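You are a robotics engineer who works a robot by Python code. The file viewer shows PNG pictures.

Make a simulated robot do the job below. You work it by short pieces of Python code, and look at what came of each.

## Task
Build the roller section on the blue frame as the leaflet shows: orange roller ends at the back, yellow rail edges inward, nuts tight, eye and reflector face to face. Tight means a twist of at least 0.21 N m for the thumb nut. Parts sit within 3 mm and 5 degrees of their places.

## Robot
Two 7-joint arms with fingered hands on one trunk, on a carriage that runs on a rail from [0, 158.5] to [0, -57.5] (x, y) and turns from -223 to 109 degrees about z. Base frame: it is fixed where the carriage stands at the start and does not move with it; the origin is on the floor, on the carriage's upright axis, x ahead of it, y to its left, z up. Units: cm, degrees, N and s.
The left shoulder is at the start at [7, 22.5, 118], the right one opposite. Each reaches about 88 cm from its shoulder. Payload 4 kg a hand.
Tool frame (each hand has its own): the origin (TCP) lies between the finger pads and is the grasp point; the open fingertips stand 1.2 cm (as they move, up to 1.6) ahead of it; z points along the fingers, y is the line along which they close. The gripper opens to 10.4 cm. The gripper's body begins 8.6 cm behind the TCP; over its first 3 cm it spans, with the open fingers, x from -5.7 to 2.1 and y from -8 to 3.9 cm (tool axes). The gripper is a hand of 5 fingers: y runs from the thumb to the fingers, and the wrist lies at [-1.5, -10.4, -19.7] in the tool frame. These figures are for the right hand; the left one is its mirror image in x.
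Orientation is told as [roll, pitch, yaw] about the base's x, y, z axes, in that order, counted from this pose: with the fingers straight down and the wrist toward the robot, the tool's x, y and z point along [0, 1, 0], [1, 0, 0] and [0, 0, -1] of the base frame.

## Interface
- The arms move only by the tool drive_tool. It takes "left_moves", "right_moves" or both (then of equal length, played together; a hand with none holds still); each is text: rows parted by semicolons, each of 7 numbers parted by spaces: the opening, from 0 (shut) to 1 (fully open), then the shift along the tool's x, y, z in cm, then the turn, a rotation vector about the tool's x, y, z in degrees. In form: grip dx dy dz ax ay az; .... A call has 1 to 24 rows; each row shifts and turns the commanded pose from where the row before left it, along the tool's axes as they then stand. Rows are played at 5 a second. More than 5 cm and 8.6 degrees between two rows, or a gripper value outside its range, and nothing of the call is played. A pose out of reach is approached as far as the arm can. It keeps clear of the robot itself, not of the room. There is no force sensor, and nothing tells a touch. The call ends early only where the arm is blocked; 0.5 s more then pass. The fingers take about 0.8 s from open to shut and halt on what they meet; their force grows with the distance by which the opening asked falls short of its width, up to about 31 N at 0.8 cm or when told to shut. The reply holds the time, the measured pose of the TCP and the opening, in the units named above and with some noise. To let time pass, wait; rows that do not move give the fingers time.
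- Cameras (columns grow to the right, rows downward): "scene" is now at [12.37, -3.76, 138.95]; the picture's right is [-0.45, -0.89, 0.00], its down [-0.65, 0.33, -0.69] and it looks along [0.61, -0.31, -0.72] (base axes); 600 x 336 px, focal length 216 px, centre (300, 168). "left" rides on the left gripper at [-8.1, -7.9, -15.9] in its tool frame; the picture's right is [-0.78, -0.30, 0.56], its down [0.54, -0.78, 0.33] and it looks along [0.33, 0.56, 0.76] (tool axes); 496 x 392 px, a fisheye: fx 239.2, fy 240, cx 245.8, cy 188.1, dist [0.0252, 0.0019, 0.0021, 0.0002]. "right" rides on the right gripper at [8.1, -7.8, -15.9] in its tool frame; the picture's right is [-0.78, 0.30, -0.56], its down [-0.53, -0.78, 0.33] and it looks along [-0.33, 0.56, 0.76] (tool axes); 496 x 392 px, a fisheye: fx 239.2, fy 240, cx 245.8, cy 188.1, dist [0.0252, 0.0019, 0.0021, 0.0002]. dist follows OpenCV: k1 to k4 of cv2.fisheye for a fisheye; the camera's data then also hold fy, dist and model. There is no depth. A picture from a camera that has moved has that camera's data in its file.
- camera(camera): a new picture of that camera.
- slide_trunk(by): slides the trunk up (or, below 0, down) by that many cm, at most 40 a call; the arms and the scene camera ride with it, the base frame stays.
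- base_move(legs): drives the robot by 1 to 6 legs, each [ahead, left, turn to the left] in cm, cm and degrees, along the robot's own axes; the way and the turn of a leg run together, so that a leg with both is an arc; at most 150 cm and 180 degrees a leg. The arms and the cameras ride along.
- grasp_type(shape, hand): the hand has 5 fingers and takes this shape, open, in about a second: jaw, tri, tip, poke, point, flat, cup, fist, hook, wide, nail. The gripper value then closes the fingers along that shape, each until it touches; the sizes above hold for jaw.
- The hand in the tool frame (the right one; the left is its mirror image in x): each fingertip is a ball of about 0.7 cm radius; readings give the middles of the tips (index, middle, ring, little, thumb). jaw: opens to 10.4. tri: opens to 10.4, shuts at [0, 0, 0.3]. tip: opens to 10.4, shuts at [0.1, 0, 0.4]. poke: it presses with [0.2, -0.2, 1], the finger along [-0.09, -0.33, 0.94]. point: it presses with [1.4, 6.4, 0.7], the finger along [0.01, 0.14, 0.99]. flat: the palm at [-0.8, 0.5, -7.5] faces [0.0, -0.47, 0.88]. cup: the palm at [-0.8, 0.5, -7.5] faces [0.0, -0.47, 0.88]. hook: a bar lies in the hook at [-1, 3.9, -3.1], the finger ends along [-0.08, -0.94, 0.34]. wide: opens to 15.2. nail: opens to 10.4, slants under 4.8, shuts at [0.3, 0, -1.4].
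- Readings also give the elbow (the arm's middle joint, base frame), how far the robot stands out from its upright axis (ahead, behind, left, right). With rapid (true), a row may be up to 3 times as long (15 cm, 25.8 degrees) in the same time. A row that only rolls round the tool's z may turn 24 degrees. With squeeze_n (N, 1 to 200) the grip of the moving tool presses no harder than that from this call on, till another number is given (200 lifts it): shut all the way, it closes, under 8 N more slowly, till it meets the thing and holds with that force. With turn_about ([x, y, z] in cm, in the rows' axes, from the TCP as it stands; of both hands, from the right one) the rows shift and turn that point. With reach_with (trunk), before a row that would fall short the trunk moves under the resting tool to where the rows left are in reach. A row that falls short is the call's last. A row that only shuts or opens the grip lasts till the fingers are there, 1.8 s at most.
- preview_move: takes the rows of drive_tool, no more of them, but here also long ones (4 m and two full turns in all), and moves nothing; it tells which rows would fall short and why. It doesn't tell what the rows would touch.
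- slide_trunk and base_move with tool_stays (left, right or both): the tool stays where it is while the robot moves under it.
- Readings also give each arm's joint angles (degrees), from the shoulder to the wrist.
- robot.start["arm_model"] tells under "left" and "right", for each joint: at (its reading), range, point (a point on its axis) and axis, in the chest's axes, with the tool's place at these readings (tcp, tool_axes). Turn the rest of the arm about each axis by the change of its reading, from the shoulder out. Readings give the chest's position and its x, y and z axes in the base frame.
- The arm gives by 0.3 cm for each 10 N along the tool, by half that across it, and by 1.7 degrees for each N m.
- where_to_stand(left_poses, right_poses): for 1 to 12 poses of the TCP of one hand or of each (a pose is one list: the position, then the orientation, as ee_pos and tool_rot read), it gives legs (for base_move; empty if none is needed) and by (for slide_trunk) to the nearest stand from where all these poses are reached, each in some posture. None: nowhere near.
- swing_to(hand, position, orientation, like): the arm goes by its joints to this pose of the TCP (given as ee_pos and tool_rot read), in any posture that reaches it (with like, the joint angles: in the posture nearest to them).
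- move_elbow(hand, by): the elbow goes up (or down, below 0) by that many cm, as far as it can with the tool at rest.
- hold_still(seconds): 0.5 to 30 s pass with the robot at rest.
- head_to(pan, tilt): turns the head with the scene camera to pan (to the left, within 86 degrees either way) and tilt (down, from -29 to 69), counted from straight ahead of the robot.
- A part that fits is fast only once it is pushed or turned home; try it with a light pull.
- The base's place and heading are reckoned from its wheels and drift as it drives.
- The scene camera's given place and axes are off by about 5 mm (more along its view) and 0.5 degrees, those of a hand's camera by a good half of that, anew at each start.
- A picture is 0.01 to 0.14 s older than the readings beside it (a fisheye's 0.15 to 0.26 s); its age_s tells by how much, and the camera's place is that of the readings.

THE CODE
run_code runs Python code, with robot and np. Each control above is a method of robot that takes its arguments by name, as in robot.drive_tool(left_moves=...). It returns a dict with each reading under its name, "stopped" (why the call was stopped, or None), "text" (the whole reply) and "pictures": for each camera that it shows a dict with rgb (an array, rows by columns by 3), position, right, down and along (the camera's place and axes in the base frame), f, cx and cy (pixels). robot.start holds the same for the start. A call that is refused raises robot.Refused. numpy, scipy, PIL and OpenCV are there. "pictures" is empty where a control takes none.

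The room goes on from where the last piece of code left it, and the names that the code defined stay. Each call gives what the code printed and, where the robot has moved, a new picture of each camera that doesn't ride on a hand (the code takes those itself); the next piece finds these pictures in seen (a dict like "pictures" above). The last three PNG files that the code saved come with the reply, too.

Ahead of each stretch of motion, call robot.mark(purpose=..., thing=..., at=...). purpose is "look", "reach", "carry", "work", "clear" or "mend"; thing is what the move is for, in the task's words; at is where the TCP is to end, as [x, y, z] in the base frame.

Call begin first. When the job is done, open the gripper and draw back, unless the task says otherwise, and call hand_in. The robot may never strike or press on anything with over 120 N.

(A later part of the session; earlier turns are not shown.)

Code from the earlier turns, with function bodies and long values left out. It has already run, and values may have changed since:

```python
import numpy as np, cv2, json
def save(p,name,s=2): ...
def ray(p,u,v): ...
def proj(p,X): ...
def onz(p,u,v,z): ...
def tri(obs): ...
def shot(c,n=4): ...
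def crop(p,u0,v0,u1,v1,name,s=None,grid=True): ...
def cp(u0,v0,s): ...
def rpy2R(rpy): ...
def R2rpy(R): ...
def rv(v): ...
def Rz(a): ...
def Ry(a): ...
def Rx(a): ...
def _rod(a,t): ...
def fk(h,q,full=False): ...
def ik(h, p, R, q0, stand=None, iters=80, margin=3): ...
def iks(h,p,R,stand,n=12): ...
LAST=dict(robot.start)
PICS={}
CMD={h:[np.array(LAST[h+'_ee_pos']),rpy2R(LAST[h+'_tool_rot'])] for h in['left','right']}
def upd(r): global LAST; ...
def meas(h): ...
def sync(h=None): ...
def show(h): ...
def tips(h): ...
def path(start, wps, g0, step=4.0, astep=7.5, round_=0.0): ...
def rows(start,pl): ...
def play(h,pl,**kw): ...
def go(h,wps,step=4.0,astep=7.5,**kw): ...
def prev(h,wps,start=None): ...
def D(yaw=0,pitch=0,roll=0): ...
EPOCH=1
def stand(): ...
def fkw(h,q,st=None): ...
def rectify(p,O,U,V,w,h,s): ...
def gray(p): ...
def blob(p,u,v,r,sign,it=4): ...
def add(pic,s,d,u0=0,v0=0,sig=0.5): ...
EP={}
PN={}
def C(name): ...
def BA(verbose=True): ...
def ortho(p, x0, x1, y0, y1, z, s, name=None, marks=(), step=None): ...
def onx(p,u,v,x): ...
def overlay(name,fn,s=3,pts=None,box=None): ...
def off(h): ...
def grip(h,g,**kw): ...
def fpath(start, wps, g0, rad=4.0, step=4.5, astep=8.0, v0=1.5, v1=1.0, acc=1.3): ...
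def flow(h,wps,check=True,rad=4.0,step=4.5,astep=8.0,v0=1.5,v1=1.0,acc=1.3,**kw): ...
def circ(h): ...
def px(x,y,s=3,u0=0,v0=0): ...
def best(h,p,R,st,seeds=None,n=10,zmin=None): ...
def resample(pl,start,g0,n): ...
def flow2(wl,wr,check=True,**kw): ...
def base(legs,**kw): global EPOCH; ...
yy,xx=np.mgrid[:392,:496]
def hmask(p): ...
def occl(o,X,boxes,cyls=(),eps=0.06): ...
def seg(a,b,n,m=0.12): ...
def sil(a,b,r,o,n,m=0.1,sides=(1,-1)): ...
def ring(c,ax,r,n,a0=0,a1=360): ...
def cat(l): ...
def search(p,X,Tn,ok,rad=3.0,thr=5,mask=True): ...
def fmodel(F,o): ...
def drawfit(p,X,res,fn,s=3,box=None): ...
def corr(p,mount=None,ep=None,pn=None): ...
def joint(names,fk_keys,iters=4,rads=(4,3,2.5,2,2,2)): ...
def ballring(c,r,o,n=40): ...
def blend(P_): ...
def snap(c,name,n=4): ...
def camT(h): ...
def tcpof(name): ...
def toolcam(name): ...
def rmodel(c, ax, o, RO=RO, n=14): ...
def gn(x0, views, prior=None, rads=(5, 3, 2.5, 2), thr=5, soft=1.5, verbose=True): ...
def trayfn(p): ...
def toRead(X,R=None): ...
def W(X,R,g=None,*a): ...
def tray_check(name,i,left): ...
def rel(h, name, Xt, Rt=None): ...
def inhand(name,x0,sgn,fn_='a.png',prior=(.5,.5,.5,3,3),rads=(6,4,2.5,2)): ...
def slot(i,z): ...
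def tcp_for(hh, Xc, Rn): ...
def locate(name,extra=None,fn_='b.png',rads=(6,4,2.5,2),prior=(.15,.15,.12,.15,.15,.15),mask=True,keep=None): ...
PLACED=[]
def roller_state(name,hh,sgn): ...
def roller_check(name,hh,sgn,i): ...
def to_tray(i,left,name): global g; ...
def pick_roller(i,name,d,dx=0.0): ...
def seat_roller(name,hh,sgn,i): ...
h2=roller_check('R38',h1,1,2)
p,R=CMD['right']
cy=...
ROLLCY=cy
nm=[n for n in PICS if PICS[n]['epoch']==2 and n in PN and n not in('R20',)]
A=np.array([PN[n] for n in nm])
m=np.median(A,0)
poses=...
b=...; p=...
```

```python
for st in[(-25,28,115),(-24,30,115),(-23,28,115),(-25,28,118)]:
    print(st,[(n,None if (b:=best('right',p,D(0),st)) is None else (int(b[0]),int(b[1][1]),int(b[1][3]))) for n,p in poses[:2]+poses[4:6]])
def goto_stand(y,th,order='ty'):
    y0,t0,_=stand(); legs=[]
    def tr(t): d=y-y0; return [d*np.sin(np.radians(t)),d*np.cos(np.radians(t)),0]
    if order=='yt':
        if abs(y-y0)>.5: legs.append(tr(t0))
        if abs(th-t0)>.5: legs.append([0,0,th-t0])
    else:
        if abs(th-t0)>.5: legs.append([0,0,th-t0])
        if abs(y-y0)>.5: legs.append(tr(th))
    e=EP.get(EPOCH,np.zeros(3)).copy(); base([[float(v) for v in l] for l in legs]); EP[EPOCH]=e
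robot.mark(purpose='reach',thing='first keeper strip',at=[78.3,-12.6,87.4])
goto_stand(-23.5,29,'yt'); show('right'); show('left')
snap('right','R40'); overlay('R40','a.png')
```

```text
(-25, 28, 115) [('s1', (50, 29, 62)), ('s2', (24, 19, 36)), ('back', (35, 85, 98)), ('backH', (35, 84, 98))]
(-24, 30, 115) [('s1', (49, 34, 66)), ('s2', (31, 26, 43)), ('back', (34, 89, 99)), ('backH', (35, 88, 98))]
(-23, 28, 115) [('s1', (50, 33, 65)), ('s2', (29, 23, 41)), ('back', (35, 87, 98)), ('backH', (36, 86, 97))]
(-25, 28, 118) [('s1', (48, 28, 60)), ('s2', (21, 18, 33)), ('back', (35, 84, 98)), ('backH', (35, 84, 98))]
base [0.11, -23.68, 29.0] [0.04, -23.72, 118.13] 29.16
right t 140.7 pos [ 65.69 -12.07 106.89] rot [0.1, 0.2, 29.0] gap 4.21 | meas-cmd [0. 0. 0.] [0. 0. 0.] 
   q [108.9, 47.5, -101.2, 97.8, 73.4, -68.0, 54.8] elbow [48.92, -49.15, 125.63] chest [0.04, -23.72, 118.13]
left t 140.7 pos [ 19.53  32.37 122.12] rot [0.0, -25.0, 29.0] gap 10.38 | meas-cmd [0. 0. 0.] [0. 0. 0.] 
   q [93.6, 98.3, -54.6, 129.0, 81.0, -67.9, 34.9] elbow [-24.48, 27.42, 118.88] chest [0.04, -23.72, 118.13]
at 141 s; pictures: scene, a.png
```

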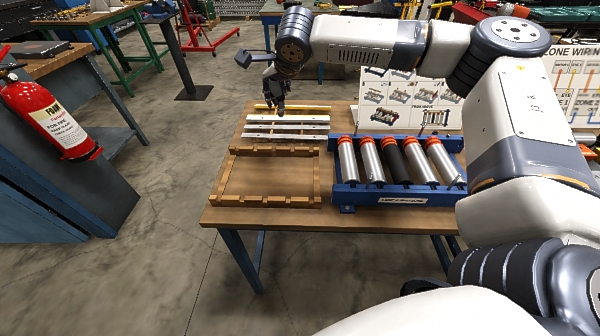

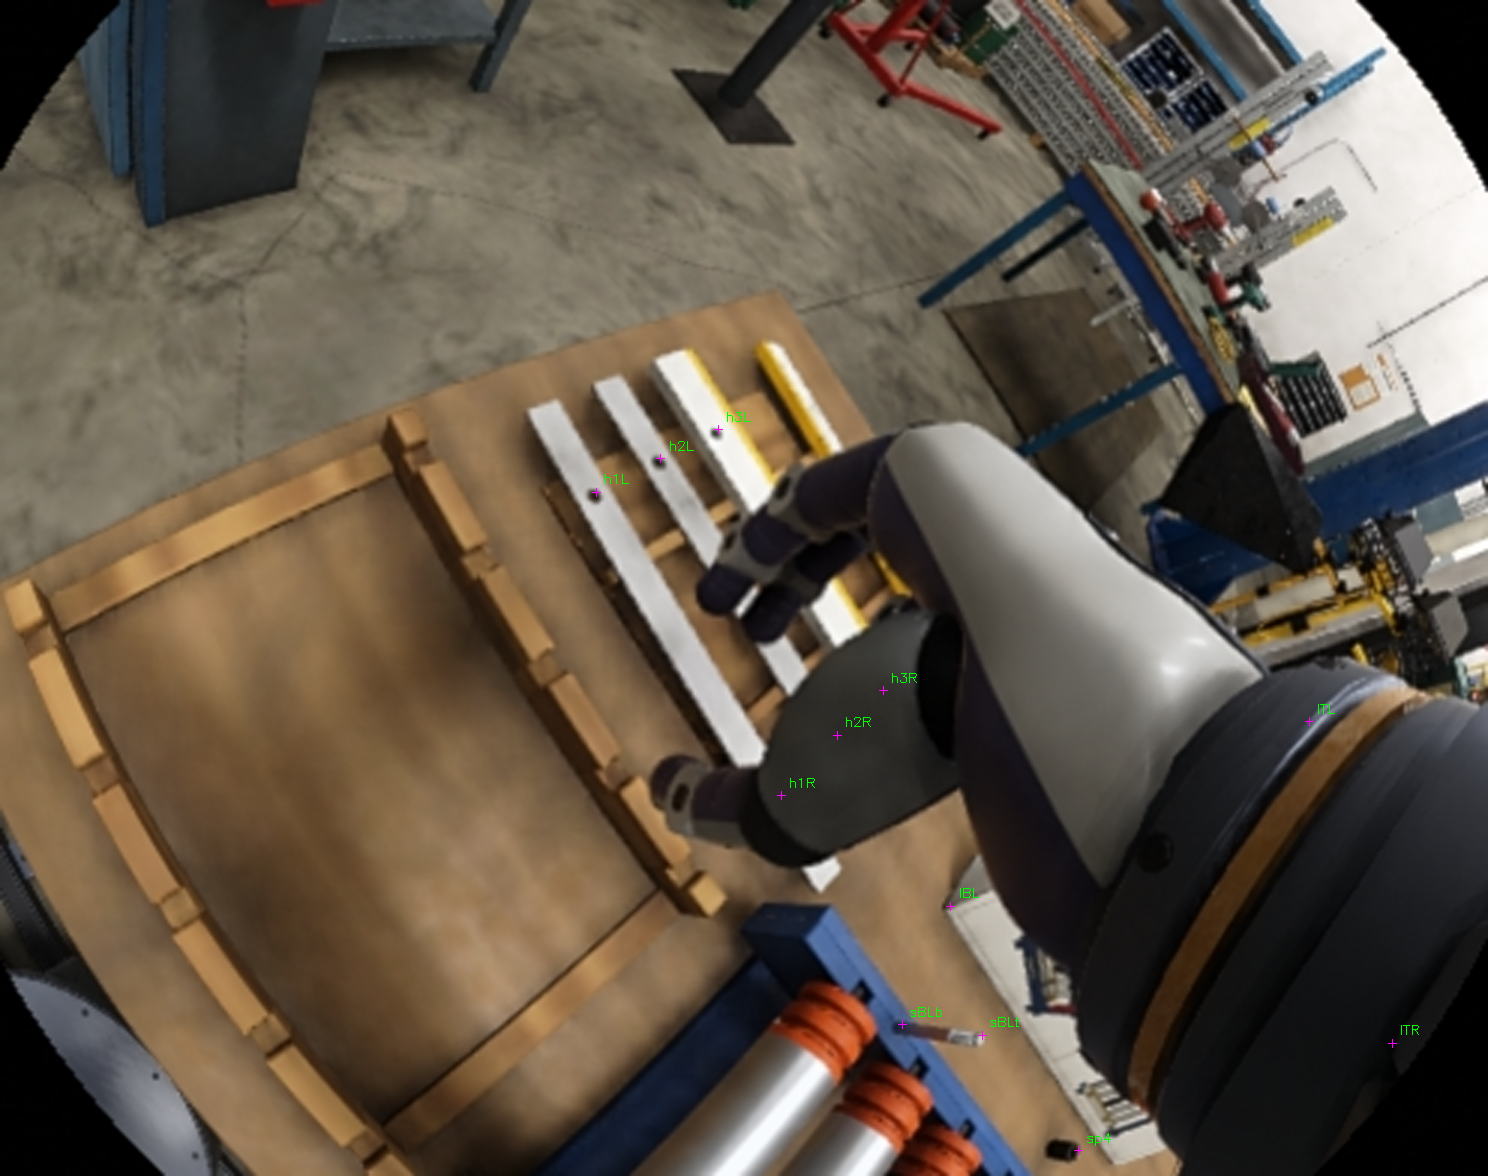

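```python
STRIP=dict(L=17.2,v0=-1.25,v1=1.25,t=.45,hr=.47,hs=10.79)
RAIL=dict(L=17.2,v0=-1.25,v1=2.55,t=1.2,hr=.47,hs=10.79)
def bmodel(c,R,B,o,n=30,sides=True):
    ol=R.T@(o-c); L,v0,v1,t=B['L'],B['v0'],B['v1'],B['t']; E=[]
    for v in(v0,v1):
        E.append(seg([-L,v,0],[L,v,0],n,.02))
        if sides: E.append(seg([-L,v,t],[L,v,t],n,.02))
    for u in(-L,L): E.append(seg([u,v0,0],[u,v1,0],5,.2))
    for u in(-B['hs'],B['hs']): E.append(ring([u,0,0],[0,0,1],B['hr'],12))
    X,Tn=cat(E); vis=~occl(ol,X,[([-L,v0,0],[L,v1,t])],(),.02)
    return X@R.T+c,Tn@R.T,vis
def set_epoch(name,**kw):
    x=locate(name,**kw); e=PICS[name]['epoch']; EP[e]=EP[e]+[x[0],x[1],0]; PN[name]=x-[x[0],x[1],0,0,0,0]; print('EP',EP[e].round(2))
set_epoch('R40',extra=([],ROLLCY),fn_=None,prior=(.3,.4,.1,.1,.1,.25))
flow('right',[W([77.5,-12.6,98],D(-1.7),0.38),W([78.3,-12.6,91],D(-1.7),0.38)]); show('right')
snap('right','R41')
def sfn(p):
    def fn(x):
        B=dict(L=x[0],v0=-x[1],v1=x[1],t=x[2],hr=x[3],hs=10.79)
        l=[bmodel(np.array([x[5+3*i],x[6+3*i],x[4]]),D(x[7+3*i]),B,p['position']) for i in range(2)]
        X=np.concatenate([a[0] for a in l]); return X,np.concatenate([a[1] for a in l]),np.concatenate([a[2] for a in l])&~occl(p['position'],X,[([71,-75,86],[73.7,-28,92.4])])
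    return fn
xs,out=gn([17.2,1.25,.45,.47,87.2,78.35,-12.65,-1.7,84.3,-12.55,0],[(C(n),sfn(C(n))) for n in('R39','R40','R41','R20')],rads=(4,3,2,2))
drawfit(*out[2],'a.png'); drawfit(*out[0],'b.png',6,(30,10,250,190))
```

```text
fit [ 0.05 -0.02 -0.02 -0.06 -0.02  0.18] sd [0.05 0.06 0.06 0.09 0.09 0.1 ] [(45, 0.11)]
EP [ 0.03 -0.02  0.03]
right t 142.8 pos [ 78.43 -12.32  91.15] rot [0.0, -0.4, -1.5] gap 3.98 | meas-cmd [0.16 0.29 0.15] [-0.01 -0.4   0.23] 
   q [91.7, 32.8, -106.9, 66.2, 60.5, -62.6, 76.6] elbow [50.88, -40.2, 118.43] chest [-0.05, -23.54, 118.09]
fit [ 17.5    1.26   0.01   0.41  86.82  78.67 -12.57  -1.85  84.72 -12.41  -0.04] sd [0.02 0.   0.01 0.01 0.02 0.02 0.01 0.03 0.02 0.01 0.04] [(306, 0.2), (137, 0.11), (164, 1.17), (116, 0.17)]
at 143 s; pictures: scene, a.png, b.png
```

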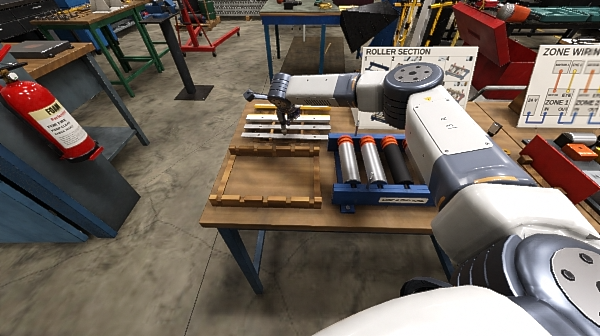

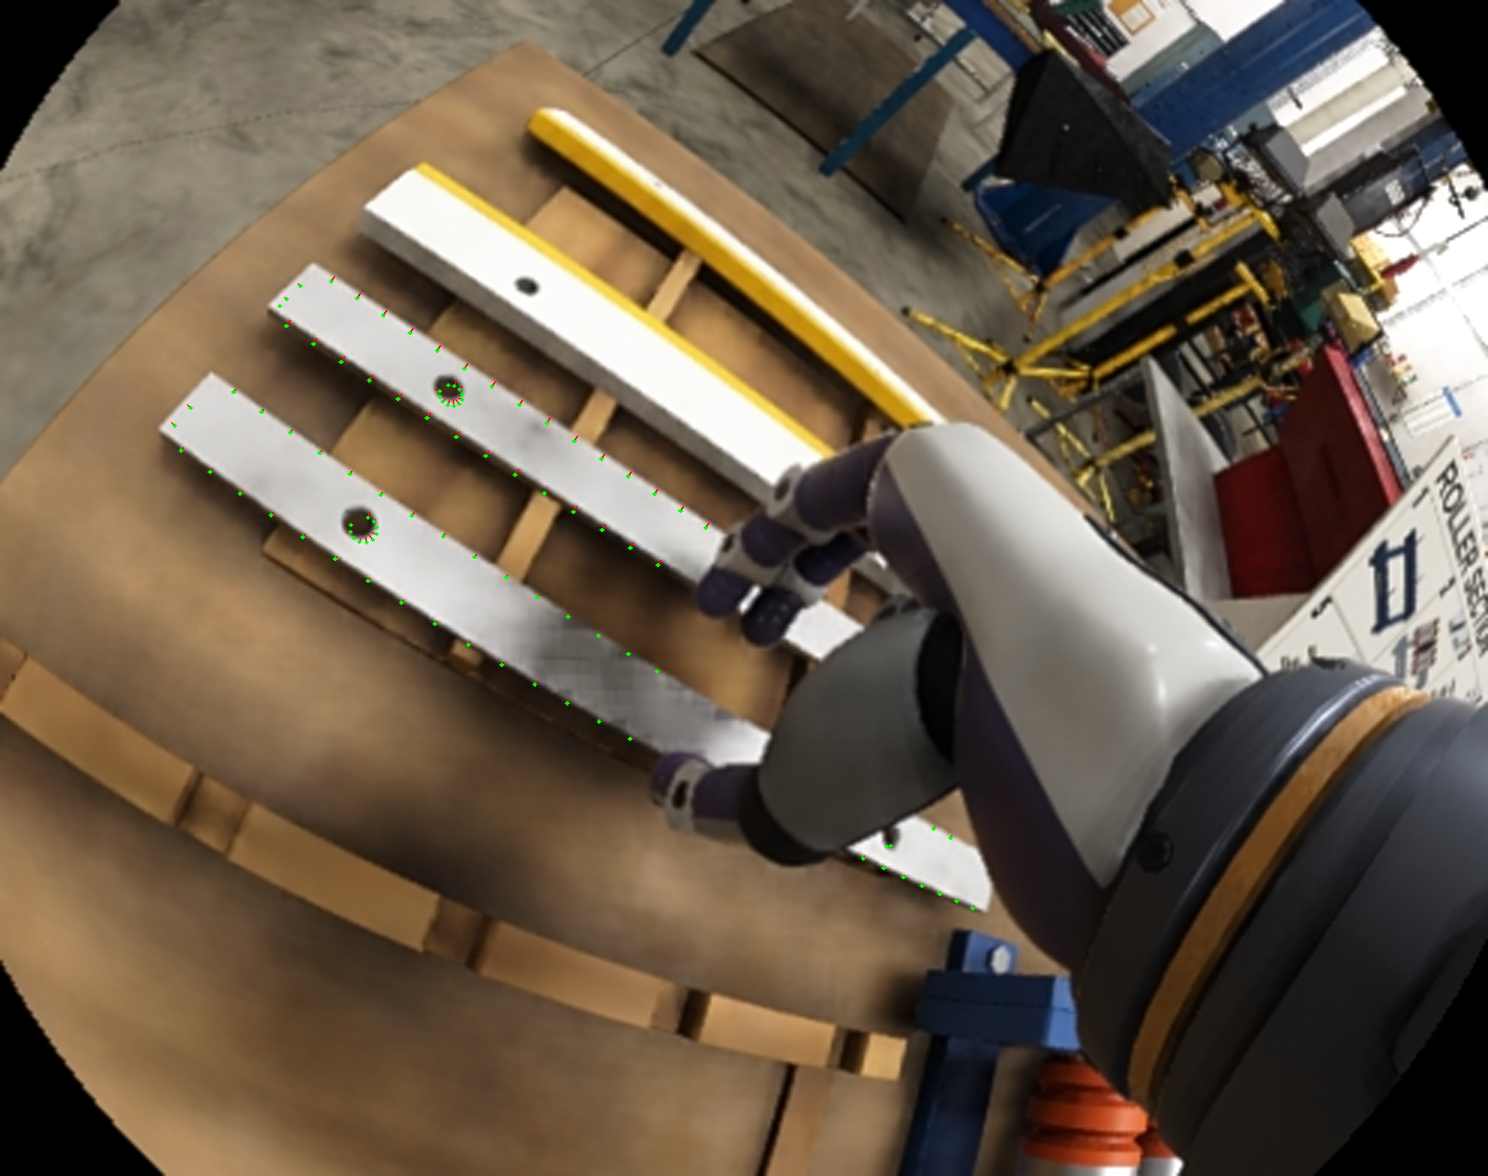

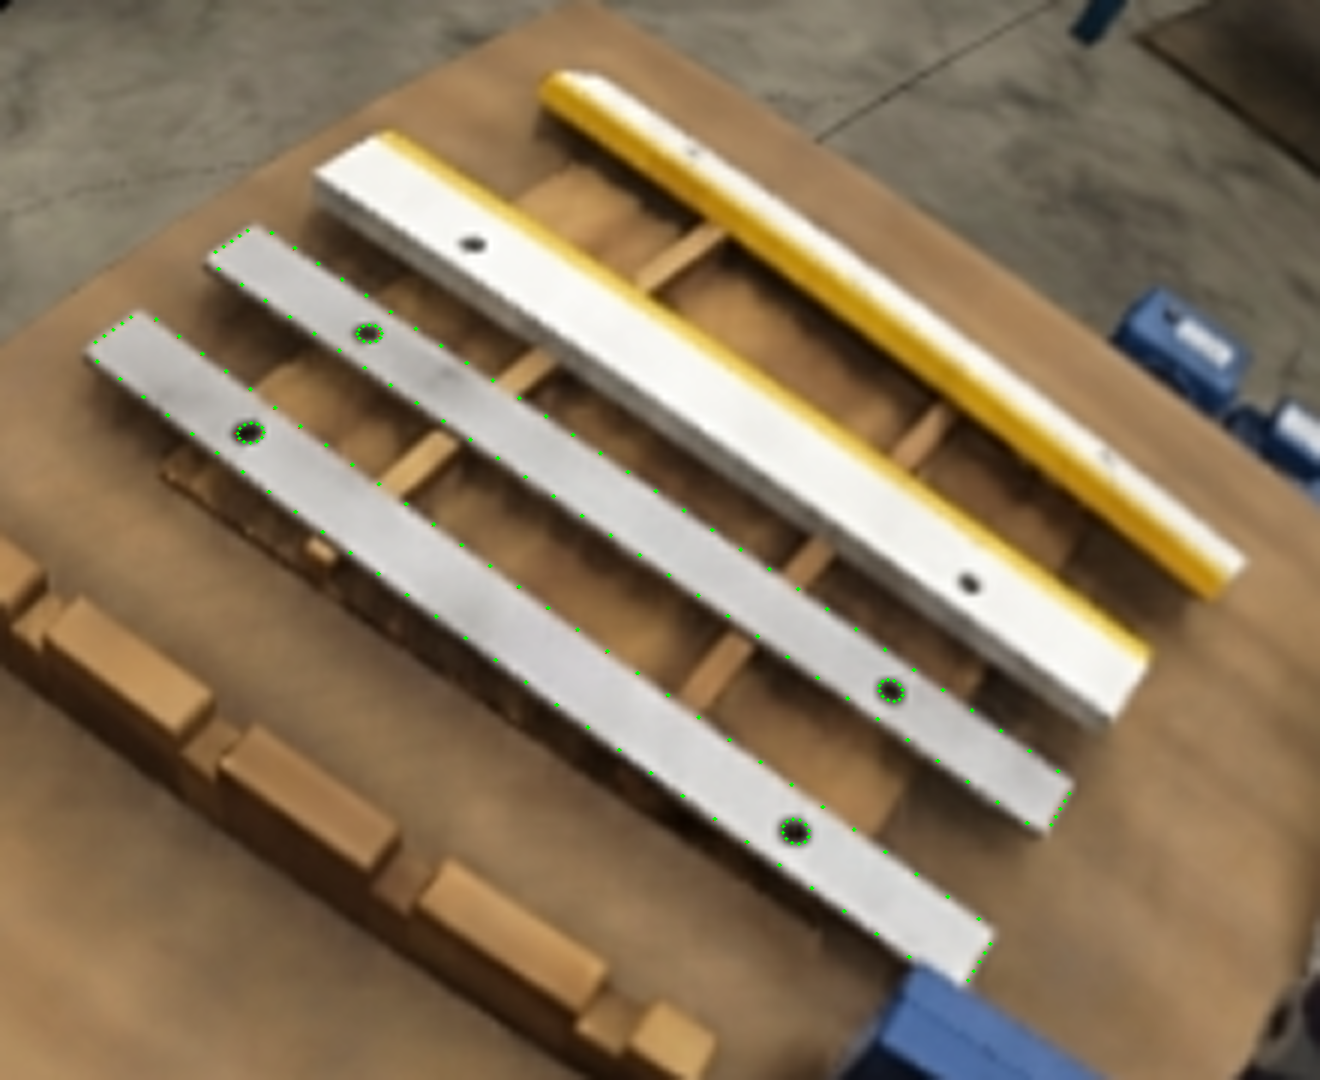

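```python
STRIP.update(L=17.45,t=.4,hr=.44)
def sfn2(p):
    def fn(x):
        B={**STRIP,'L':x[0],'v0':-x[1],'v1':x[1],'hr':x[2]}
        l=[bmodel(np.array([x[4+3*i],x[5+3*i],x[3]]),D(x[6+3*i]),B,p['position'],sides=False) for i in range(2)]
        X=np.concatenate([a[0] for a in l]); return X,np.concatenate([a[1] for a in l]),np.concatenate([a[2] for a in l])&~occl(p['position'],X,[([71,-75,86],[73.7,-28,92.4])])
    return fn
for n in('R39','R41'):
    xs,out=gn([17.45,1.25,.44,86.9,78.6,-12.5,-1.8,84.65,-12.4,0],[(C(n),sfn2(C(n)))],rads=(5,3,2,2,2))
drawfit(*out[0],'a.png')
p=dict(C('R41')); p['rgb']=np.clip((p['rgb']/255.)**.6*255,0,255).astype(np.uint8)
crop(p,45,100,185,235,'b.png',8)
print(tcpof('R41')[0])
```

```text
fit [ 17.43   1.25   0.41  87.    78.5  -12.57  -1.8   84.52 -12.42   0.03] sd [0.03 0.01 0.01 0.06 0.04 0.02 0.06 0.05 0.03 0.06] [(187, 0.05)]
fit [ 17.45   1.23   0.47  87.25  78.57 -12.39  -1.87  84.63 -12.25  -0.04] sd [0.03 0.01 0.01 0.05 0.02 0.02 0.04 0.04 0.02 0.12] [(105, 0.08)]
[ 78.41022771 -12.33459128  91.18560087]
at 143 s; pictures: a.png, b.png
```

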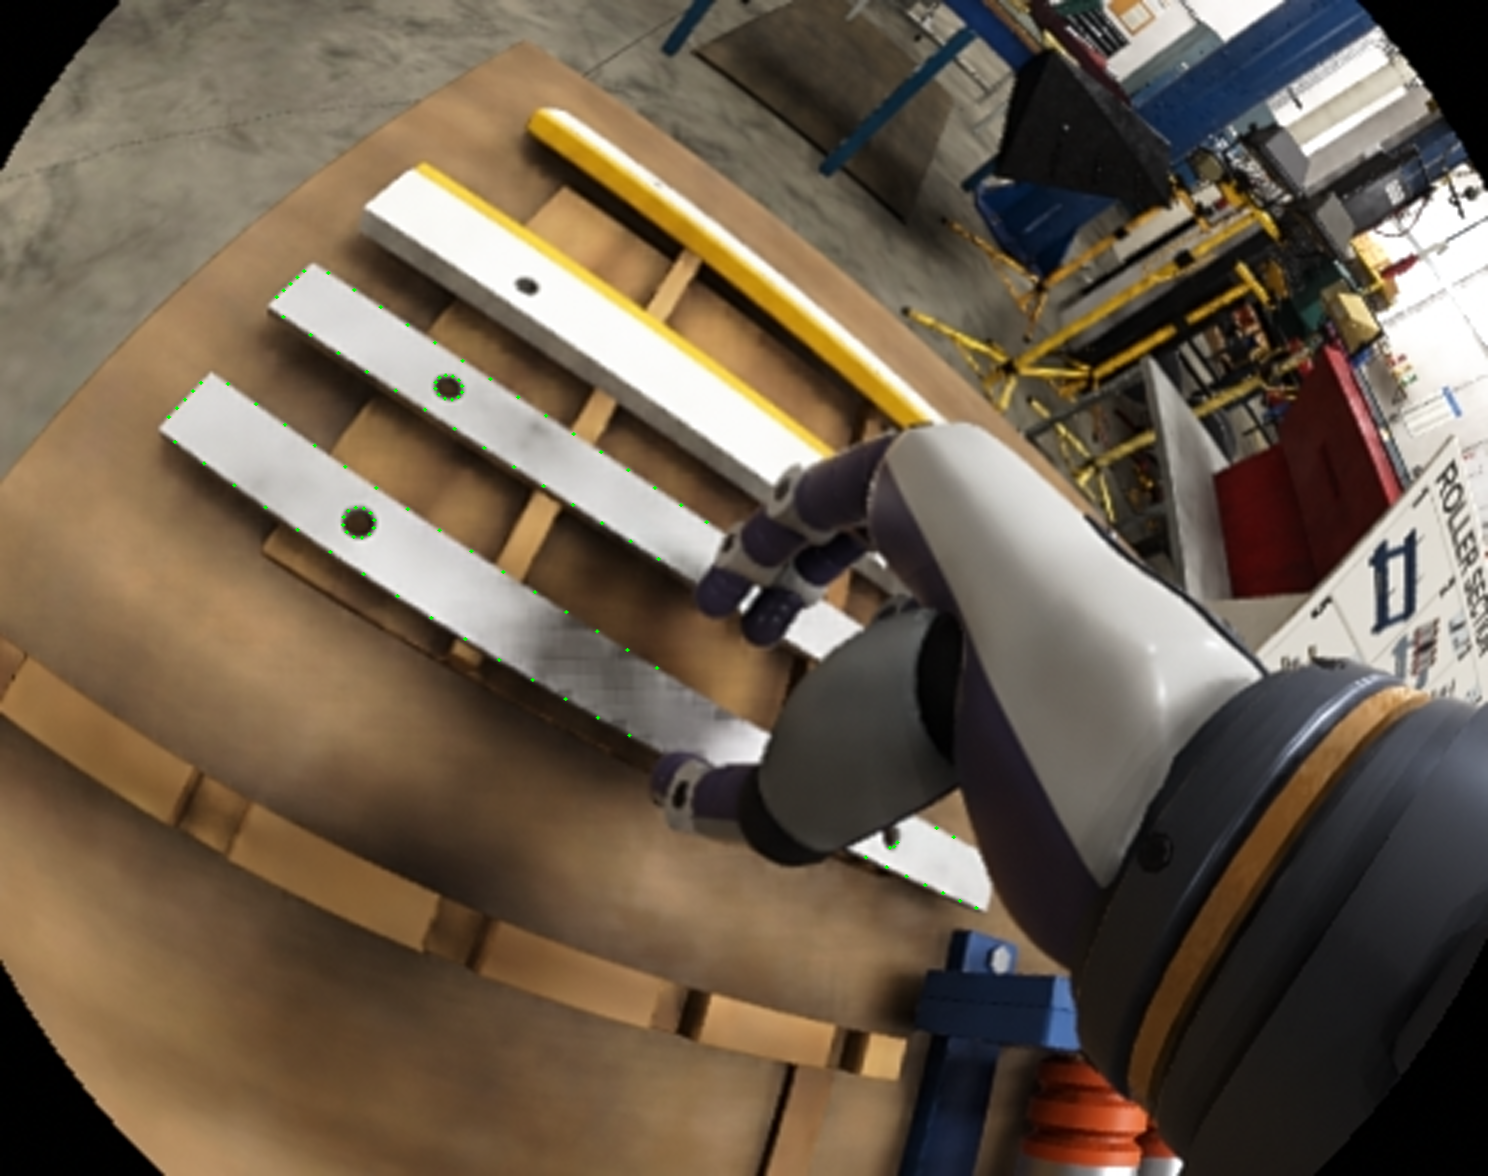

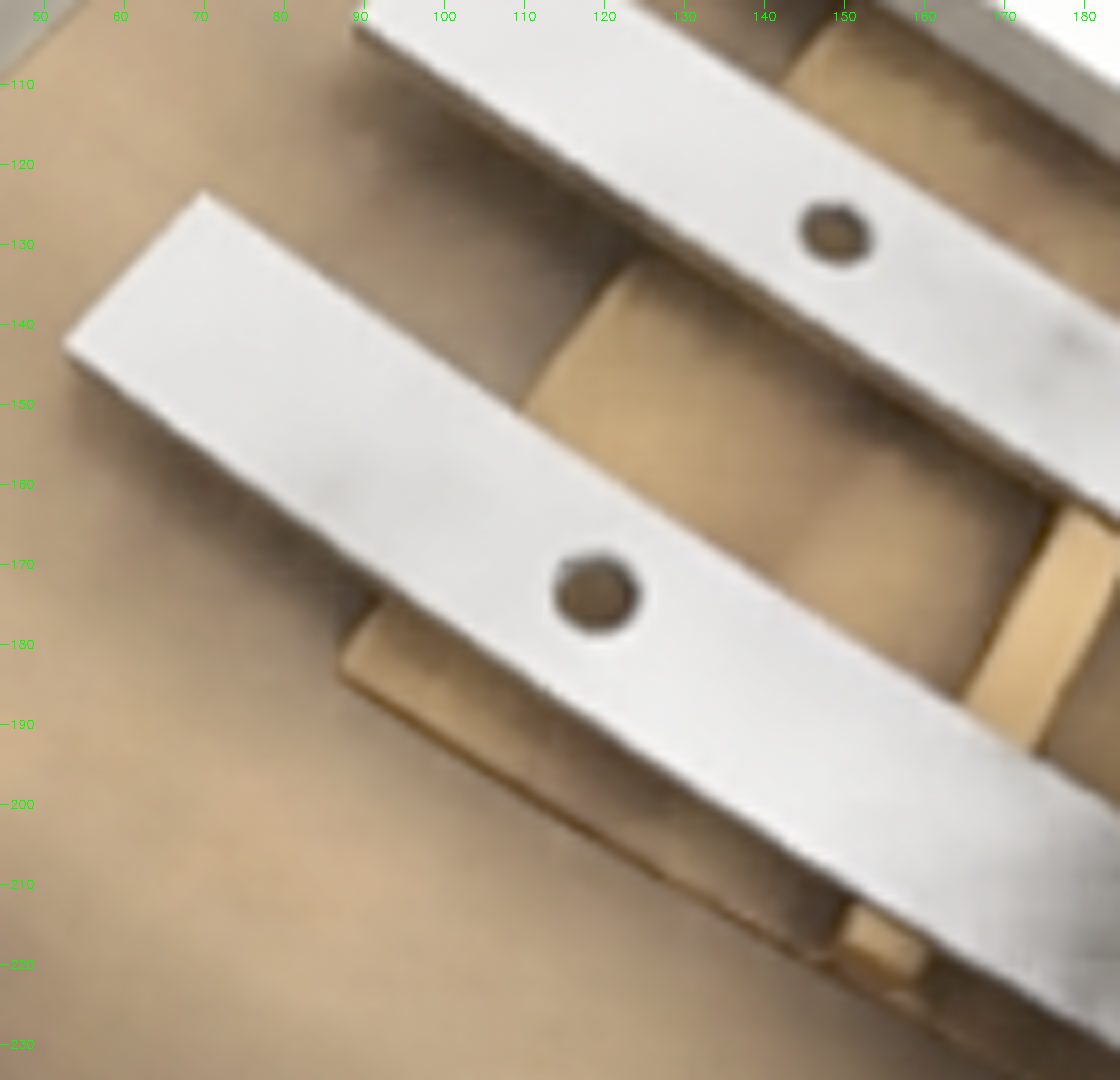

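```python
STRIP.update(L=17.45,v0=-1.23,v1=1.23,t=.48,hr=.47)
def barhand(name,x0,B,flip=False,fn_='a.png',prior=(.4,.4,.4,4,3,3),rads=(6,4,2.5,2,2),sides=False,mask=True):
    p=toolcam(name)
    def fn(x): return bmodel(x[:3],rv(x[3:]),B,p['position'],n=50,sides=sides)
    x,out=gn(x0,[(p,fn,mask)],prior=prior,rads=rads)
    if fn_: drawfit(*out[0],fn_)
    return x
Rg=D(xs[6]); g=np.array([xs[4],xs[5],xs[3]])-Rg@[0,-.05,.11]
x,R=rel('right','R41',g,Rg); go('right',[(x,R,0.38,1.4)]); show('right')
snap('right','R42'); h0=barhand('R42',[0,-.05,.11,0,0,0],STRIP,prior=(.4,.4,.4,.3,.3,.5)); print(LAST['right_fingertips'])
```

```text
right t 143.8 pos [ 78.71 -12.53  87.49] rot [-0.1, 0.2, -2.1] gap 3.98 | meas-cmd [0.23 0.15 0.32] [-0.12 -0.11  0.05] 
   q [88.0, 31.0, -107.8, 62.4, 59.5, -59.3, 77.8] elbow [51.34, -39.01, 116.57] chest [0.21, -23.58, 118.14]
fit [-0.13 -0.14  0.72  0.1  -0.22 -0.02] sd [0.02 0.02 0.03 0.27 0.14 0.08] [(73, 0.09)]
[[0.95, 2.69, 0.32], [-0.86, 2.7, 0.36], [-2.53, -0.7, -5.52], [-3.61, -0.77, -6.18], [-0.01, -2.8, 0.33]]
at 144 s; pictures: scene, a.png
```

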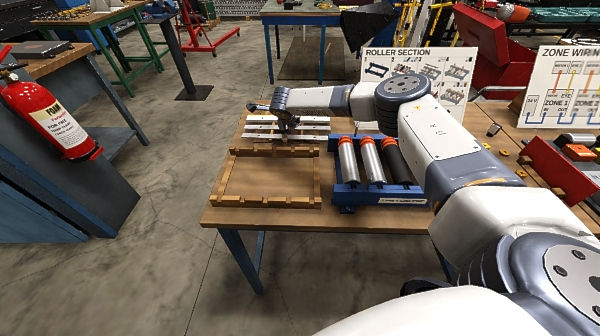

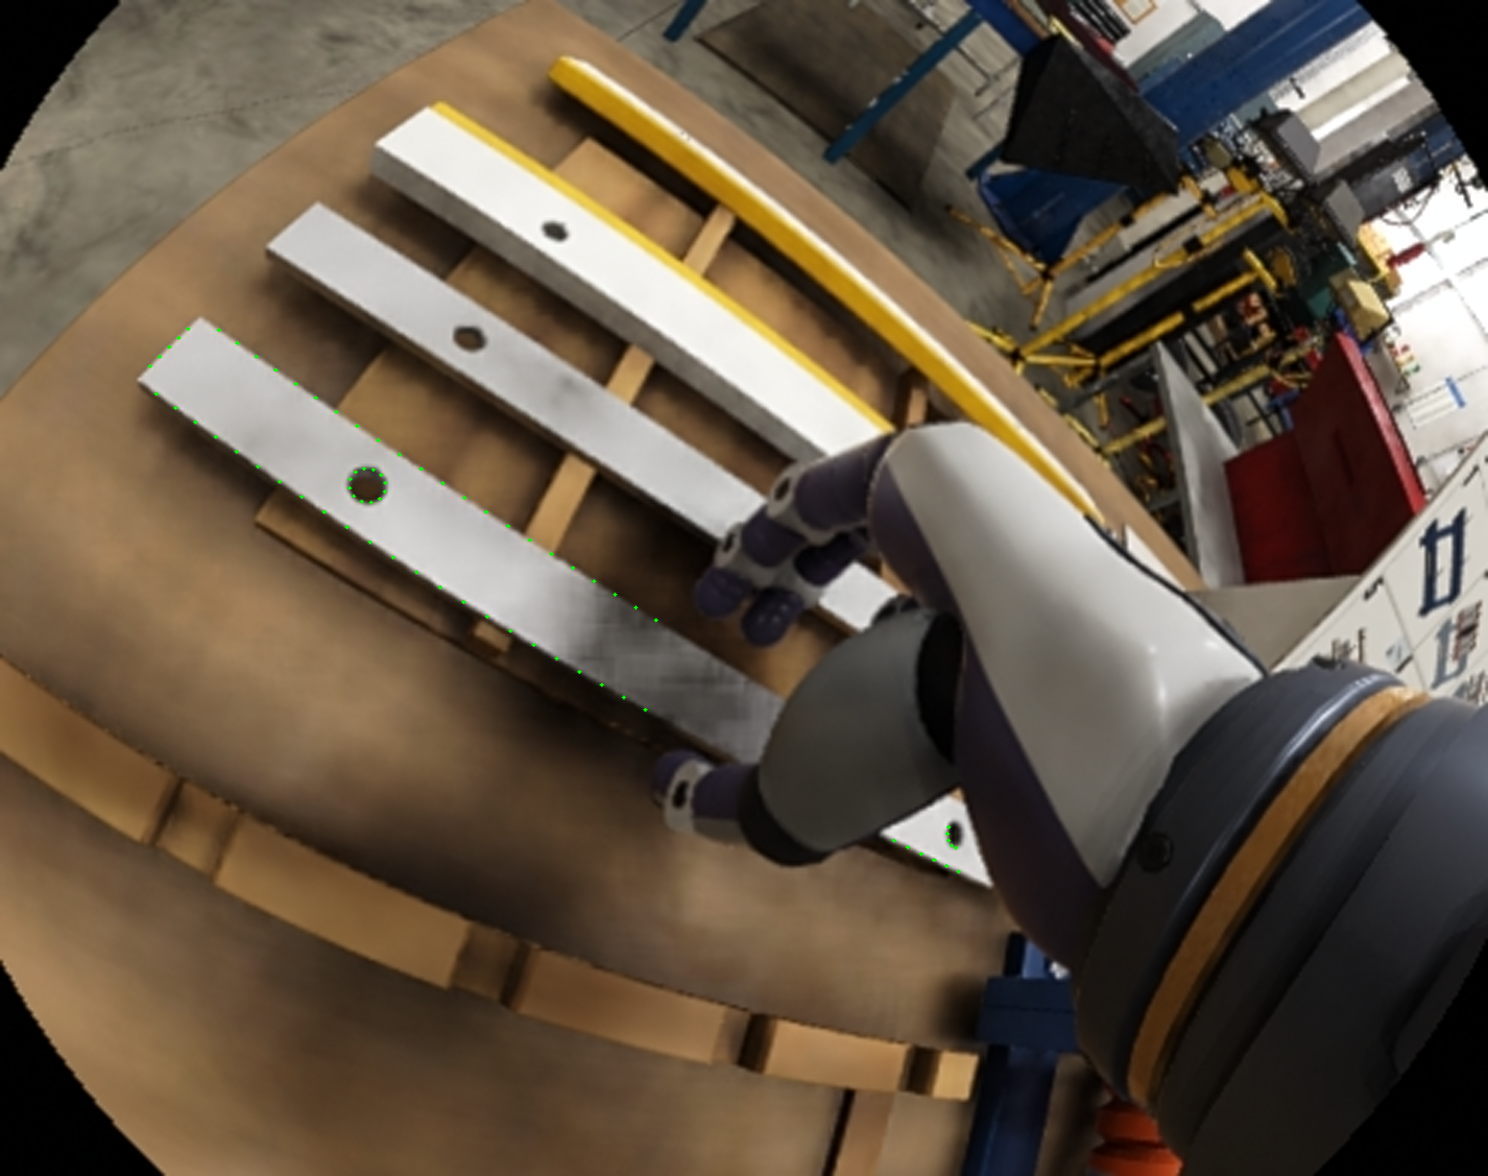

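```python
HM=np.zeros((392,496),np.uint8)
cv2.fillPoly(HM,[(np.array([(680,590),(715,520),(770,455),(890,415),(985,412),(1275,655),(1340,645),(1488,690),(1488,1176),(1150,1176),(1060,1050),(1060,975),(1003,935),(972,865),(960,802),(800,880),(650,850),(630,780),(660,690),(670,640)])/3).astype(np.int32)],1)
HM[np.hypot(xx-245.8,yy-188.1)>262]=1; HM[:4]=1;HM[-4:]=1;HM[:,:4]=1;HM[:,-4:]=1
h0=barhand('R42',h0,STRIP,prior=(.4,.4,.4,.3,.3,.5))
t,Rt=tcpof('R41'); print('R41 in tool',barhand('R41',[0,0,4,0,0,0],STRIP,prior=(.4,.4,.4,.3,.3,.5),fn_=None))
p,R=CMD['right']; dl=h0[:3]-[0,-.05,.13]
go('right',[(p+R@dl,None,0.38,.7)]); show('right')
snap('right','R43'); h0=barhand('R43',[0,-.05,.11,0,0,0],STRIP,prior=(.4,.4,.4,.3,.3,.5)); print(LAST['right_fingertips'])
```

```text
fit [-0.13 -0.13  0.76  0.17 -0.14 -0.03] sd [0.02 0.01 0.02 0.27 0.14 0.07] [(81, 0.08)]
fit [-0.05  0.13  3.93  0.09 -0.03  0.44] sd [0.02 0.01 0.03 0.28 0.16 0.07] [(87, 0.09)]
R41 in tool [-0.05387562  0.13306953  3.93032625  0.08962619 -0.02522782  0.43509267]
right t 144.5 pos [ 78.59 -12.55  87.01] rot [-0.1, 0.1, -2.1] gap 4.03 | meas-cmd [0.2  0.25 0.47] [-0.12 -0.21  0.05] 
   q [87.5, 31.2, -107.9, 62.8, 58.9, -59.0, 78.4] elbow [50.85, -39.35, 116.23] chest [0.16, -23.58, 118.14]
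fit [-0.05 -0.01 -0.2   0.09 -0.13  0.01] sd [0.02 0.03 0.05 0.27 0.17 0.1 ] [(68, 0.07)]
[[0.95, 2.69, 0.32], [-0.86, 2.7, 0.36], [-2.53, -0.7, -5.52], [-3.61, -0.77, -6.18], [-0.01, -2.8, 0.33]]
at 145 s; pictures: scene, a.png
```

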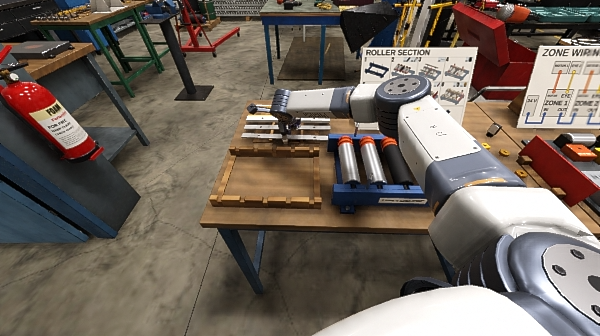

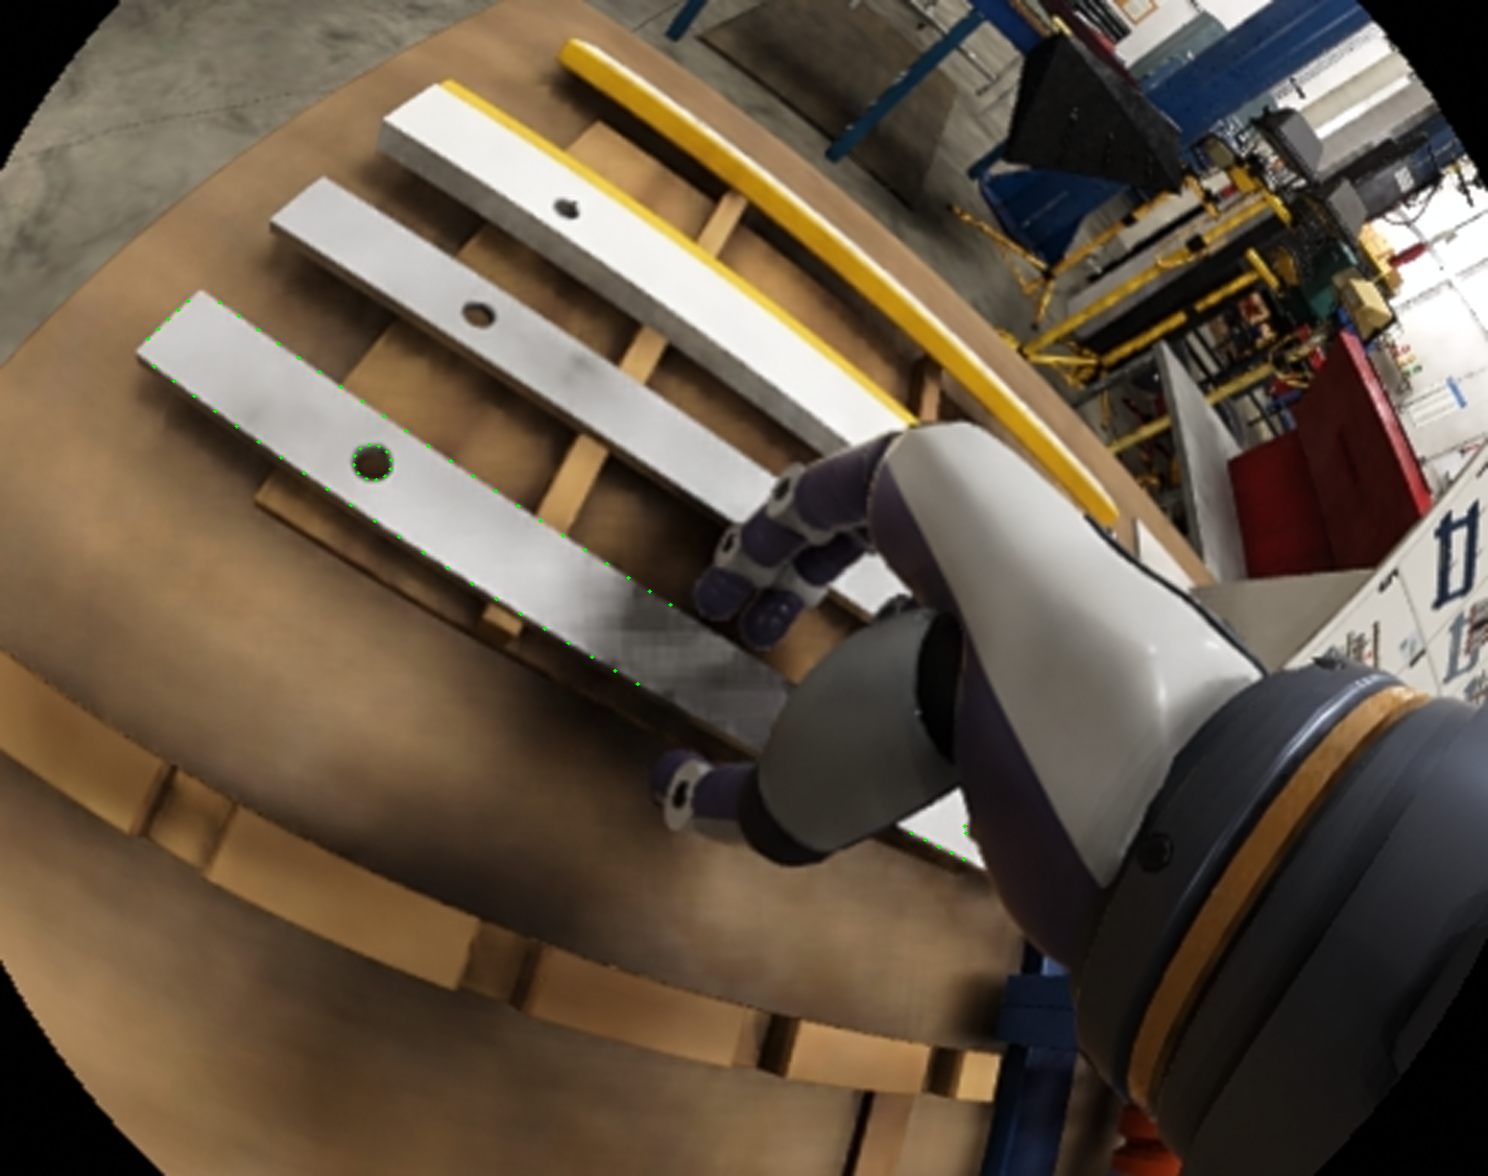

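```python
def still(t=0.5): upd(robot.hold_still(seconds=t))
still(); show('right')
snap('right','R44'); h0=barhand('R44',h0,STRIP,prior=(.4,.4,.4,.3,.3,.5))
for n in('R41','R42','R43','R44'): print(n,tcpof(n)[0].round(2),PICS[n]['raw']['position'].round(2),PICS[n]['age_s'],PICS[n]['read']['chest position'],PICS[n]['read']['trunk travel left (down, up)'])
```

```text
right t 145.0 pos [ 78.58 -12.57  87.  ] rot [-0.1, 0.1, -2.1] gap 4.03 | meas-cmd [0.19 0.23 0.46] [-0.12 -0.21  0.05] 
   q [87.5, 31.2, -107.9, 62.8, 58.8, -59.0, 78.5] elbow [50.85, -39.35, 116.23] chest [0.17, -23.58, 118.14]
fit [ 0.04 -0.05 -0.3   0.15 -0.22  0.04] sd [0.02 0.03 0.06 0.27 0.18 0.1 ] [(68, 0.08)]
R41 [ 78.41 -12.33  91.19] [ 70.72  -4.05 107.14] 0.217 [-0.05, -23.54, 118.09] [-67.6, 26.4]
R42 [ 78.75 -12.5   87.46] [ 71.31  -4.12 103.4 ] 0.219 [0.21, -23.58, 118.14] [-67.6, 26.4]
R43 [ 78.55 -12.63  86.97] [ 71.01  -4.35 102.89] 0.22 [0.16, -23.58, 118.14] [-67.6, 26.4]
R44 [ 78.54 -12.64  86.96] [ 71.01  -4.35 102.88] 0.197 [0.17, -23.58, 118.14] [-67.6, 26.4]
at 145 s; pictures: scene, a.png
```

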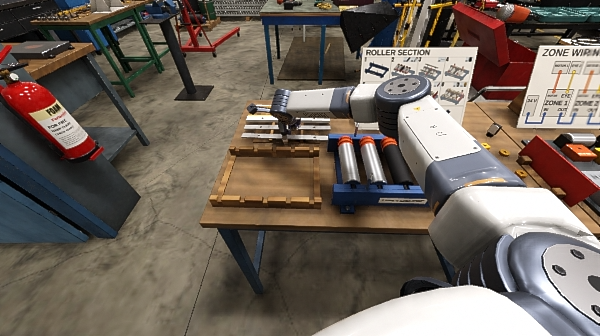

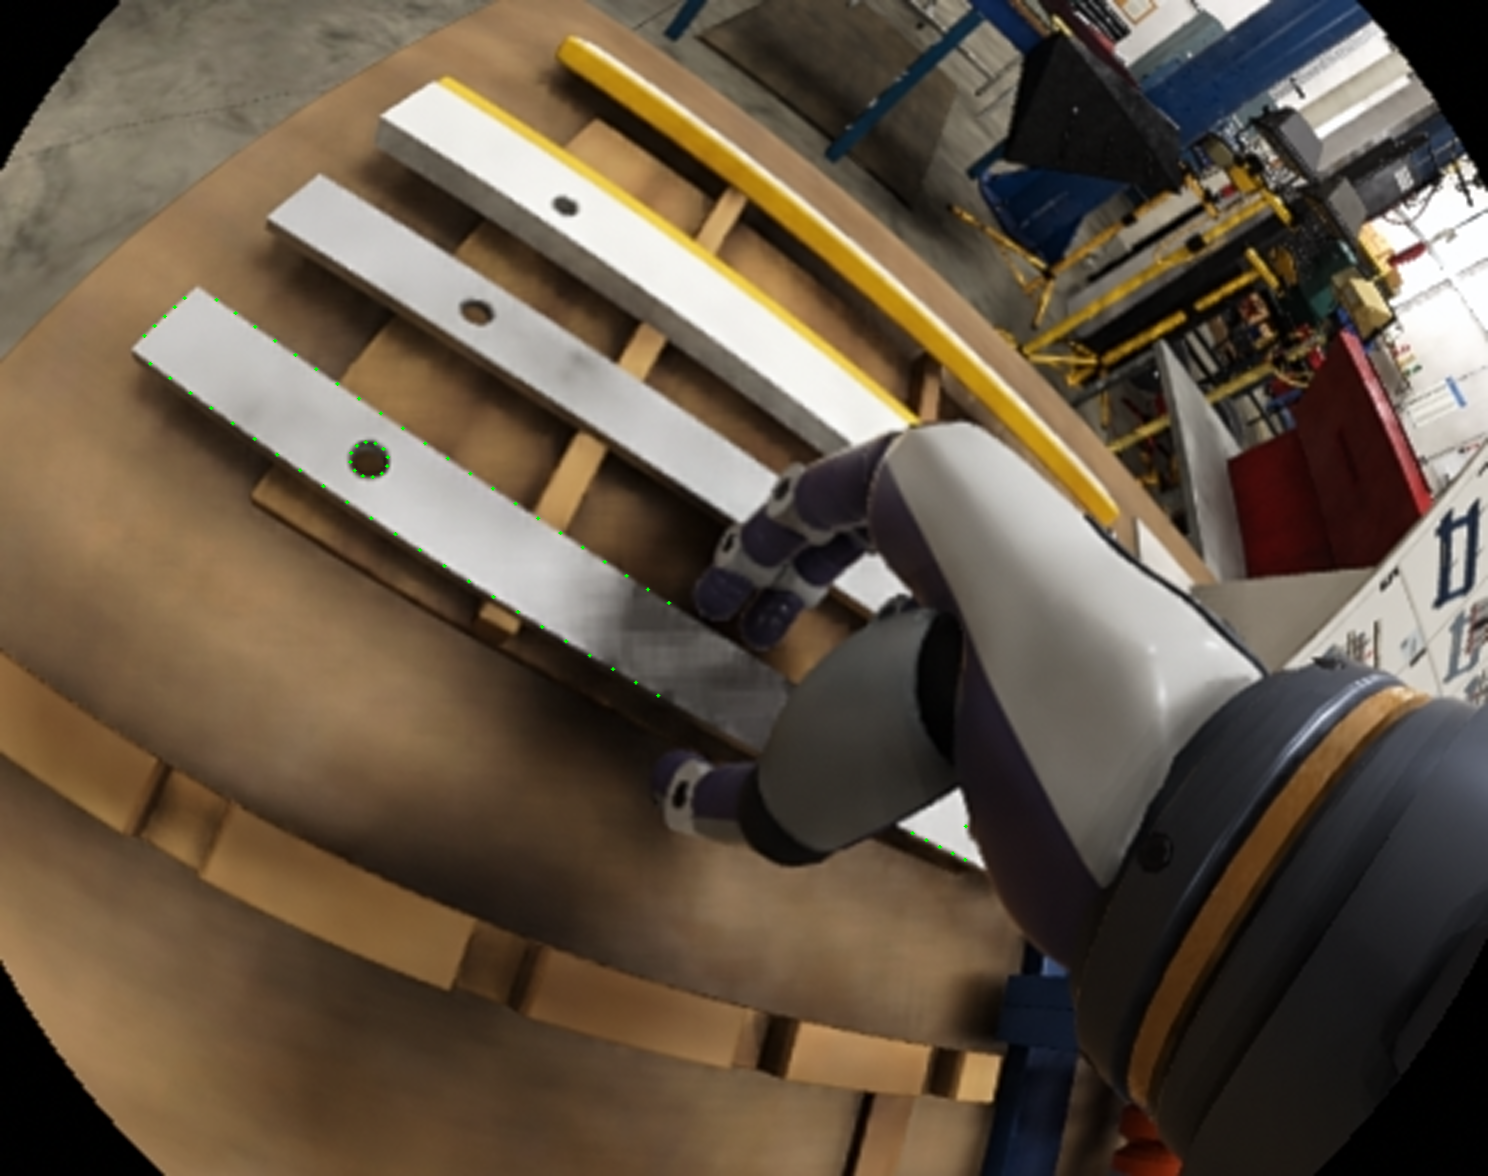

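```python
def look(name,c='right'): still(); return snap(c,name)
p,R=CMD['right']; go('right',[(p+[0,0,.42],None,0.38,.7)]); look('R45'); show('right')
h0=barhand('R45',[0,-.05,.11,0,0,0],STRIP,prior=(.4,.4,.4,.3,.3,.5))
```

```text
right t 146.1 pos [ 78.5  -12.7   87.11] rot [-0.1, 0.2, -2.1] gap 4.01 | meas-cmd [0.11 0.1  0.15] [-0.12 -0.11  0.05] 
   q [87.7, 31.5, -107.7, 63.2, 58.9, -59.3, 78.3] elbow [51.05, -39.35, 116.07] chest [0.17, -23.58, 118.14]
fit [ 0.14 -0.06  0.02  0.09 -0.18 -0.02] sd [0.02 0.02 0.03 0.27 0.14 0.08] [(72, 0.09)]
at 146 s; pictures: scene, a.png
```

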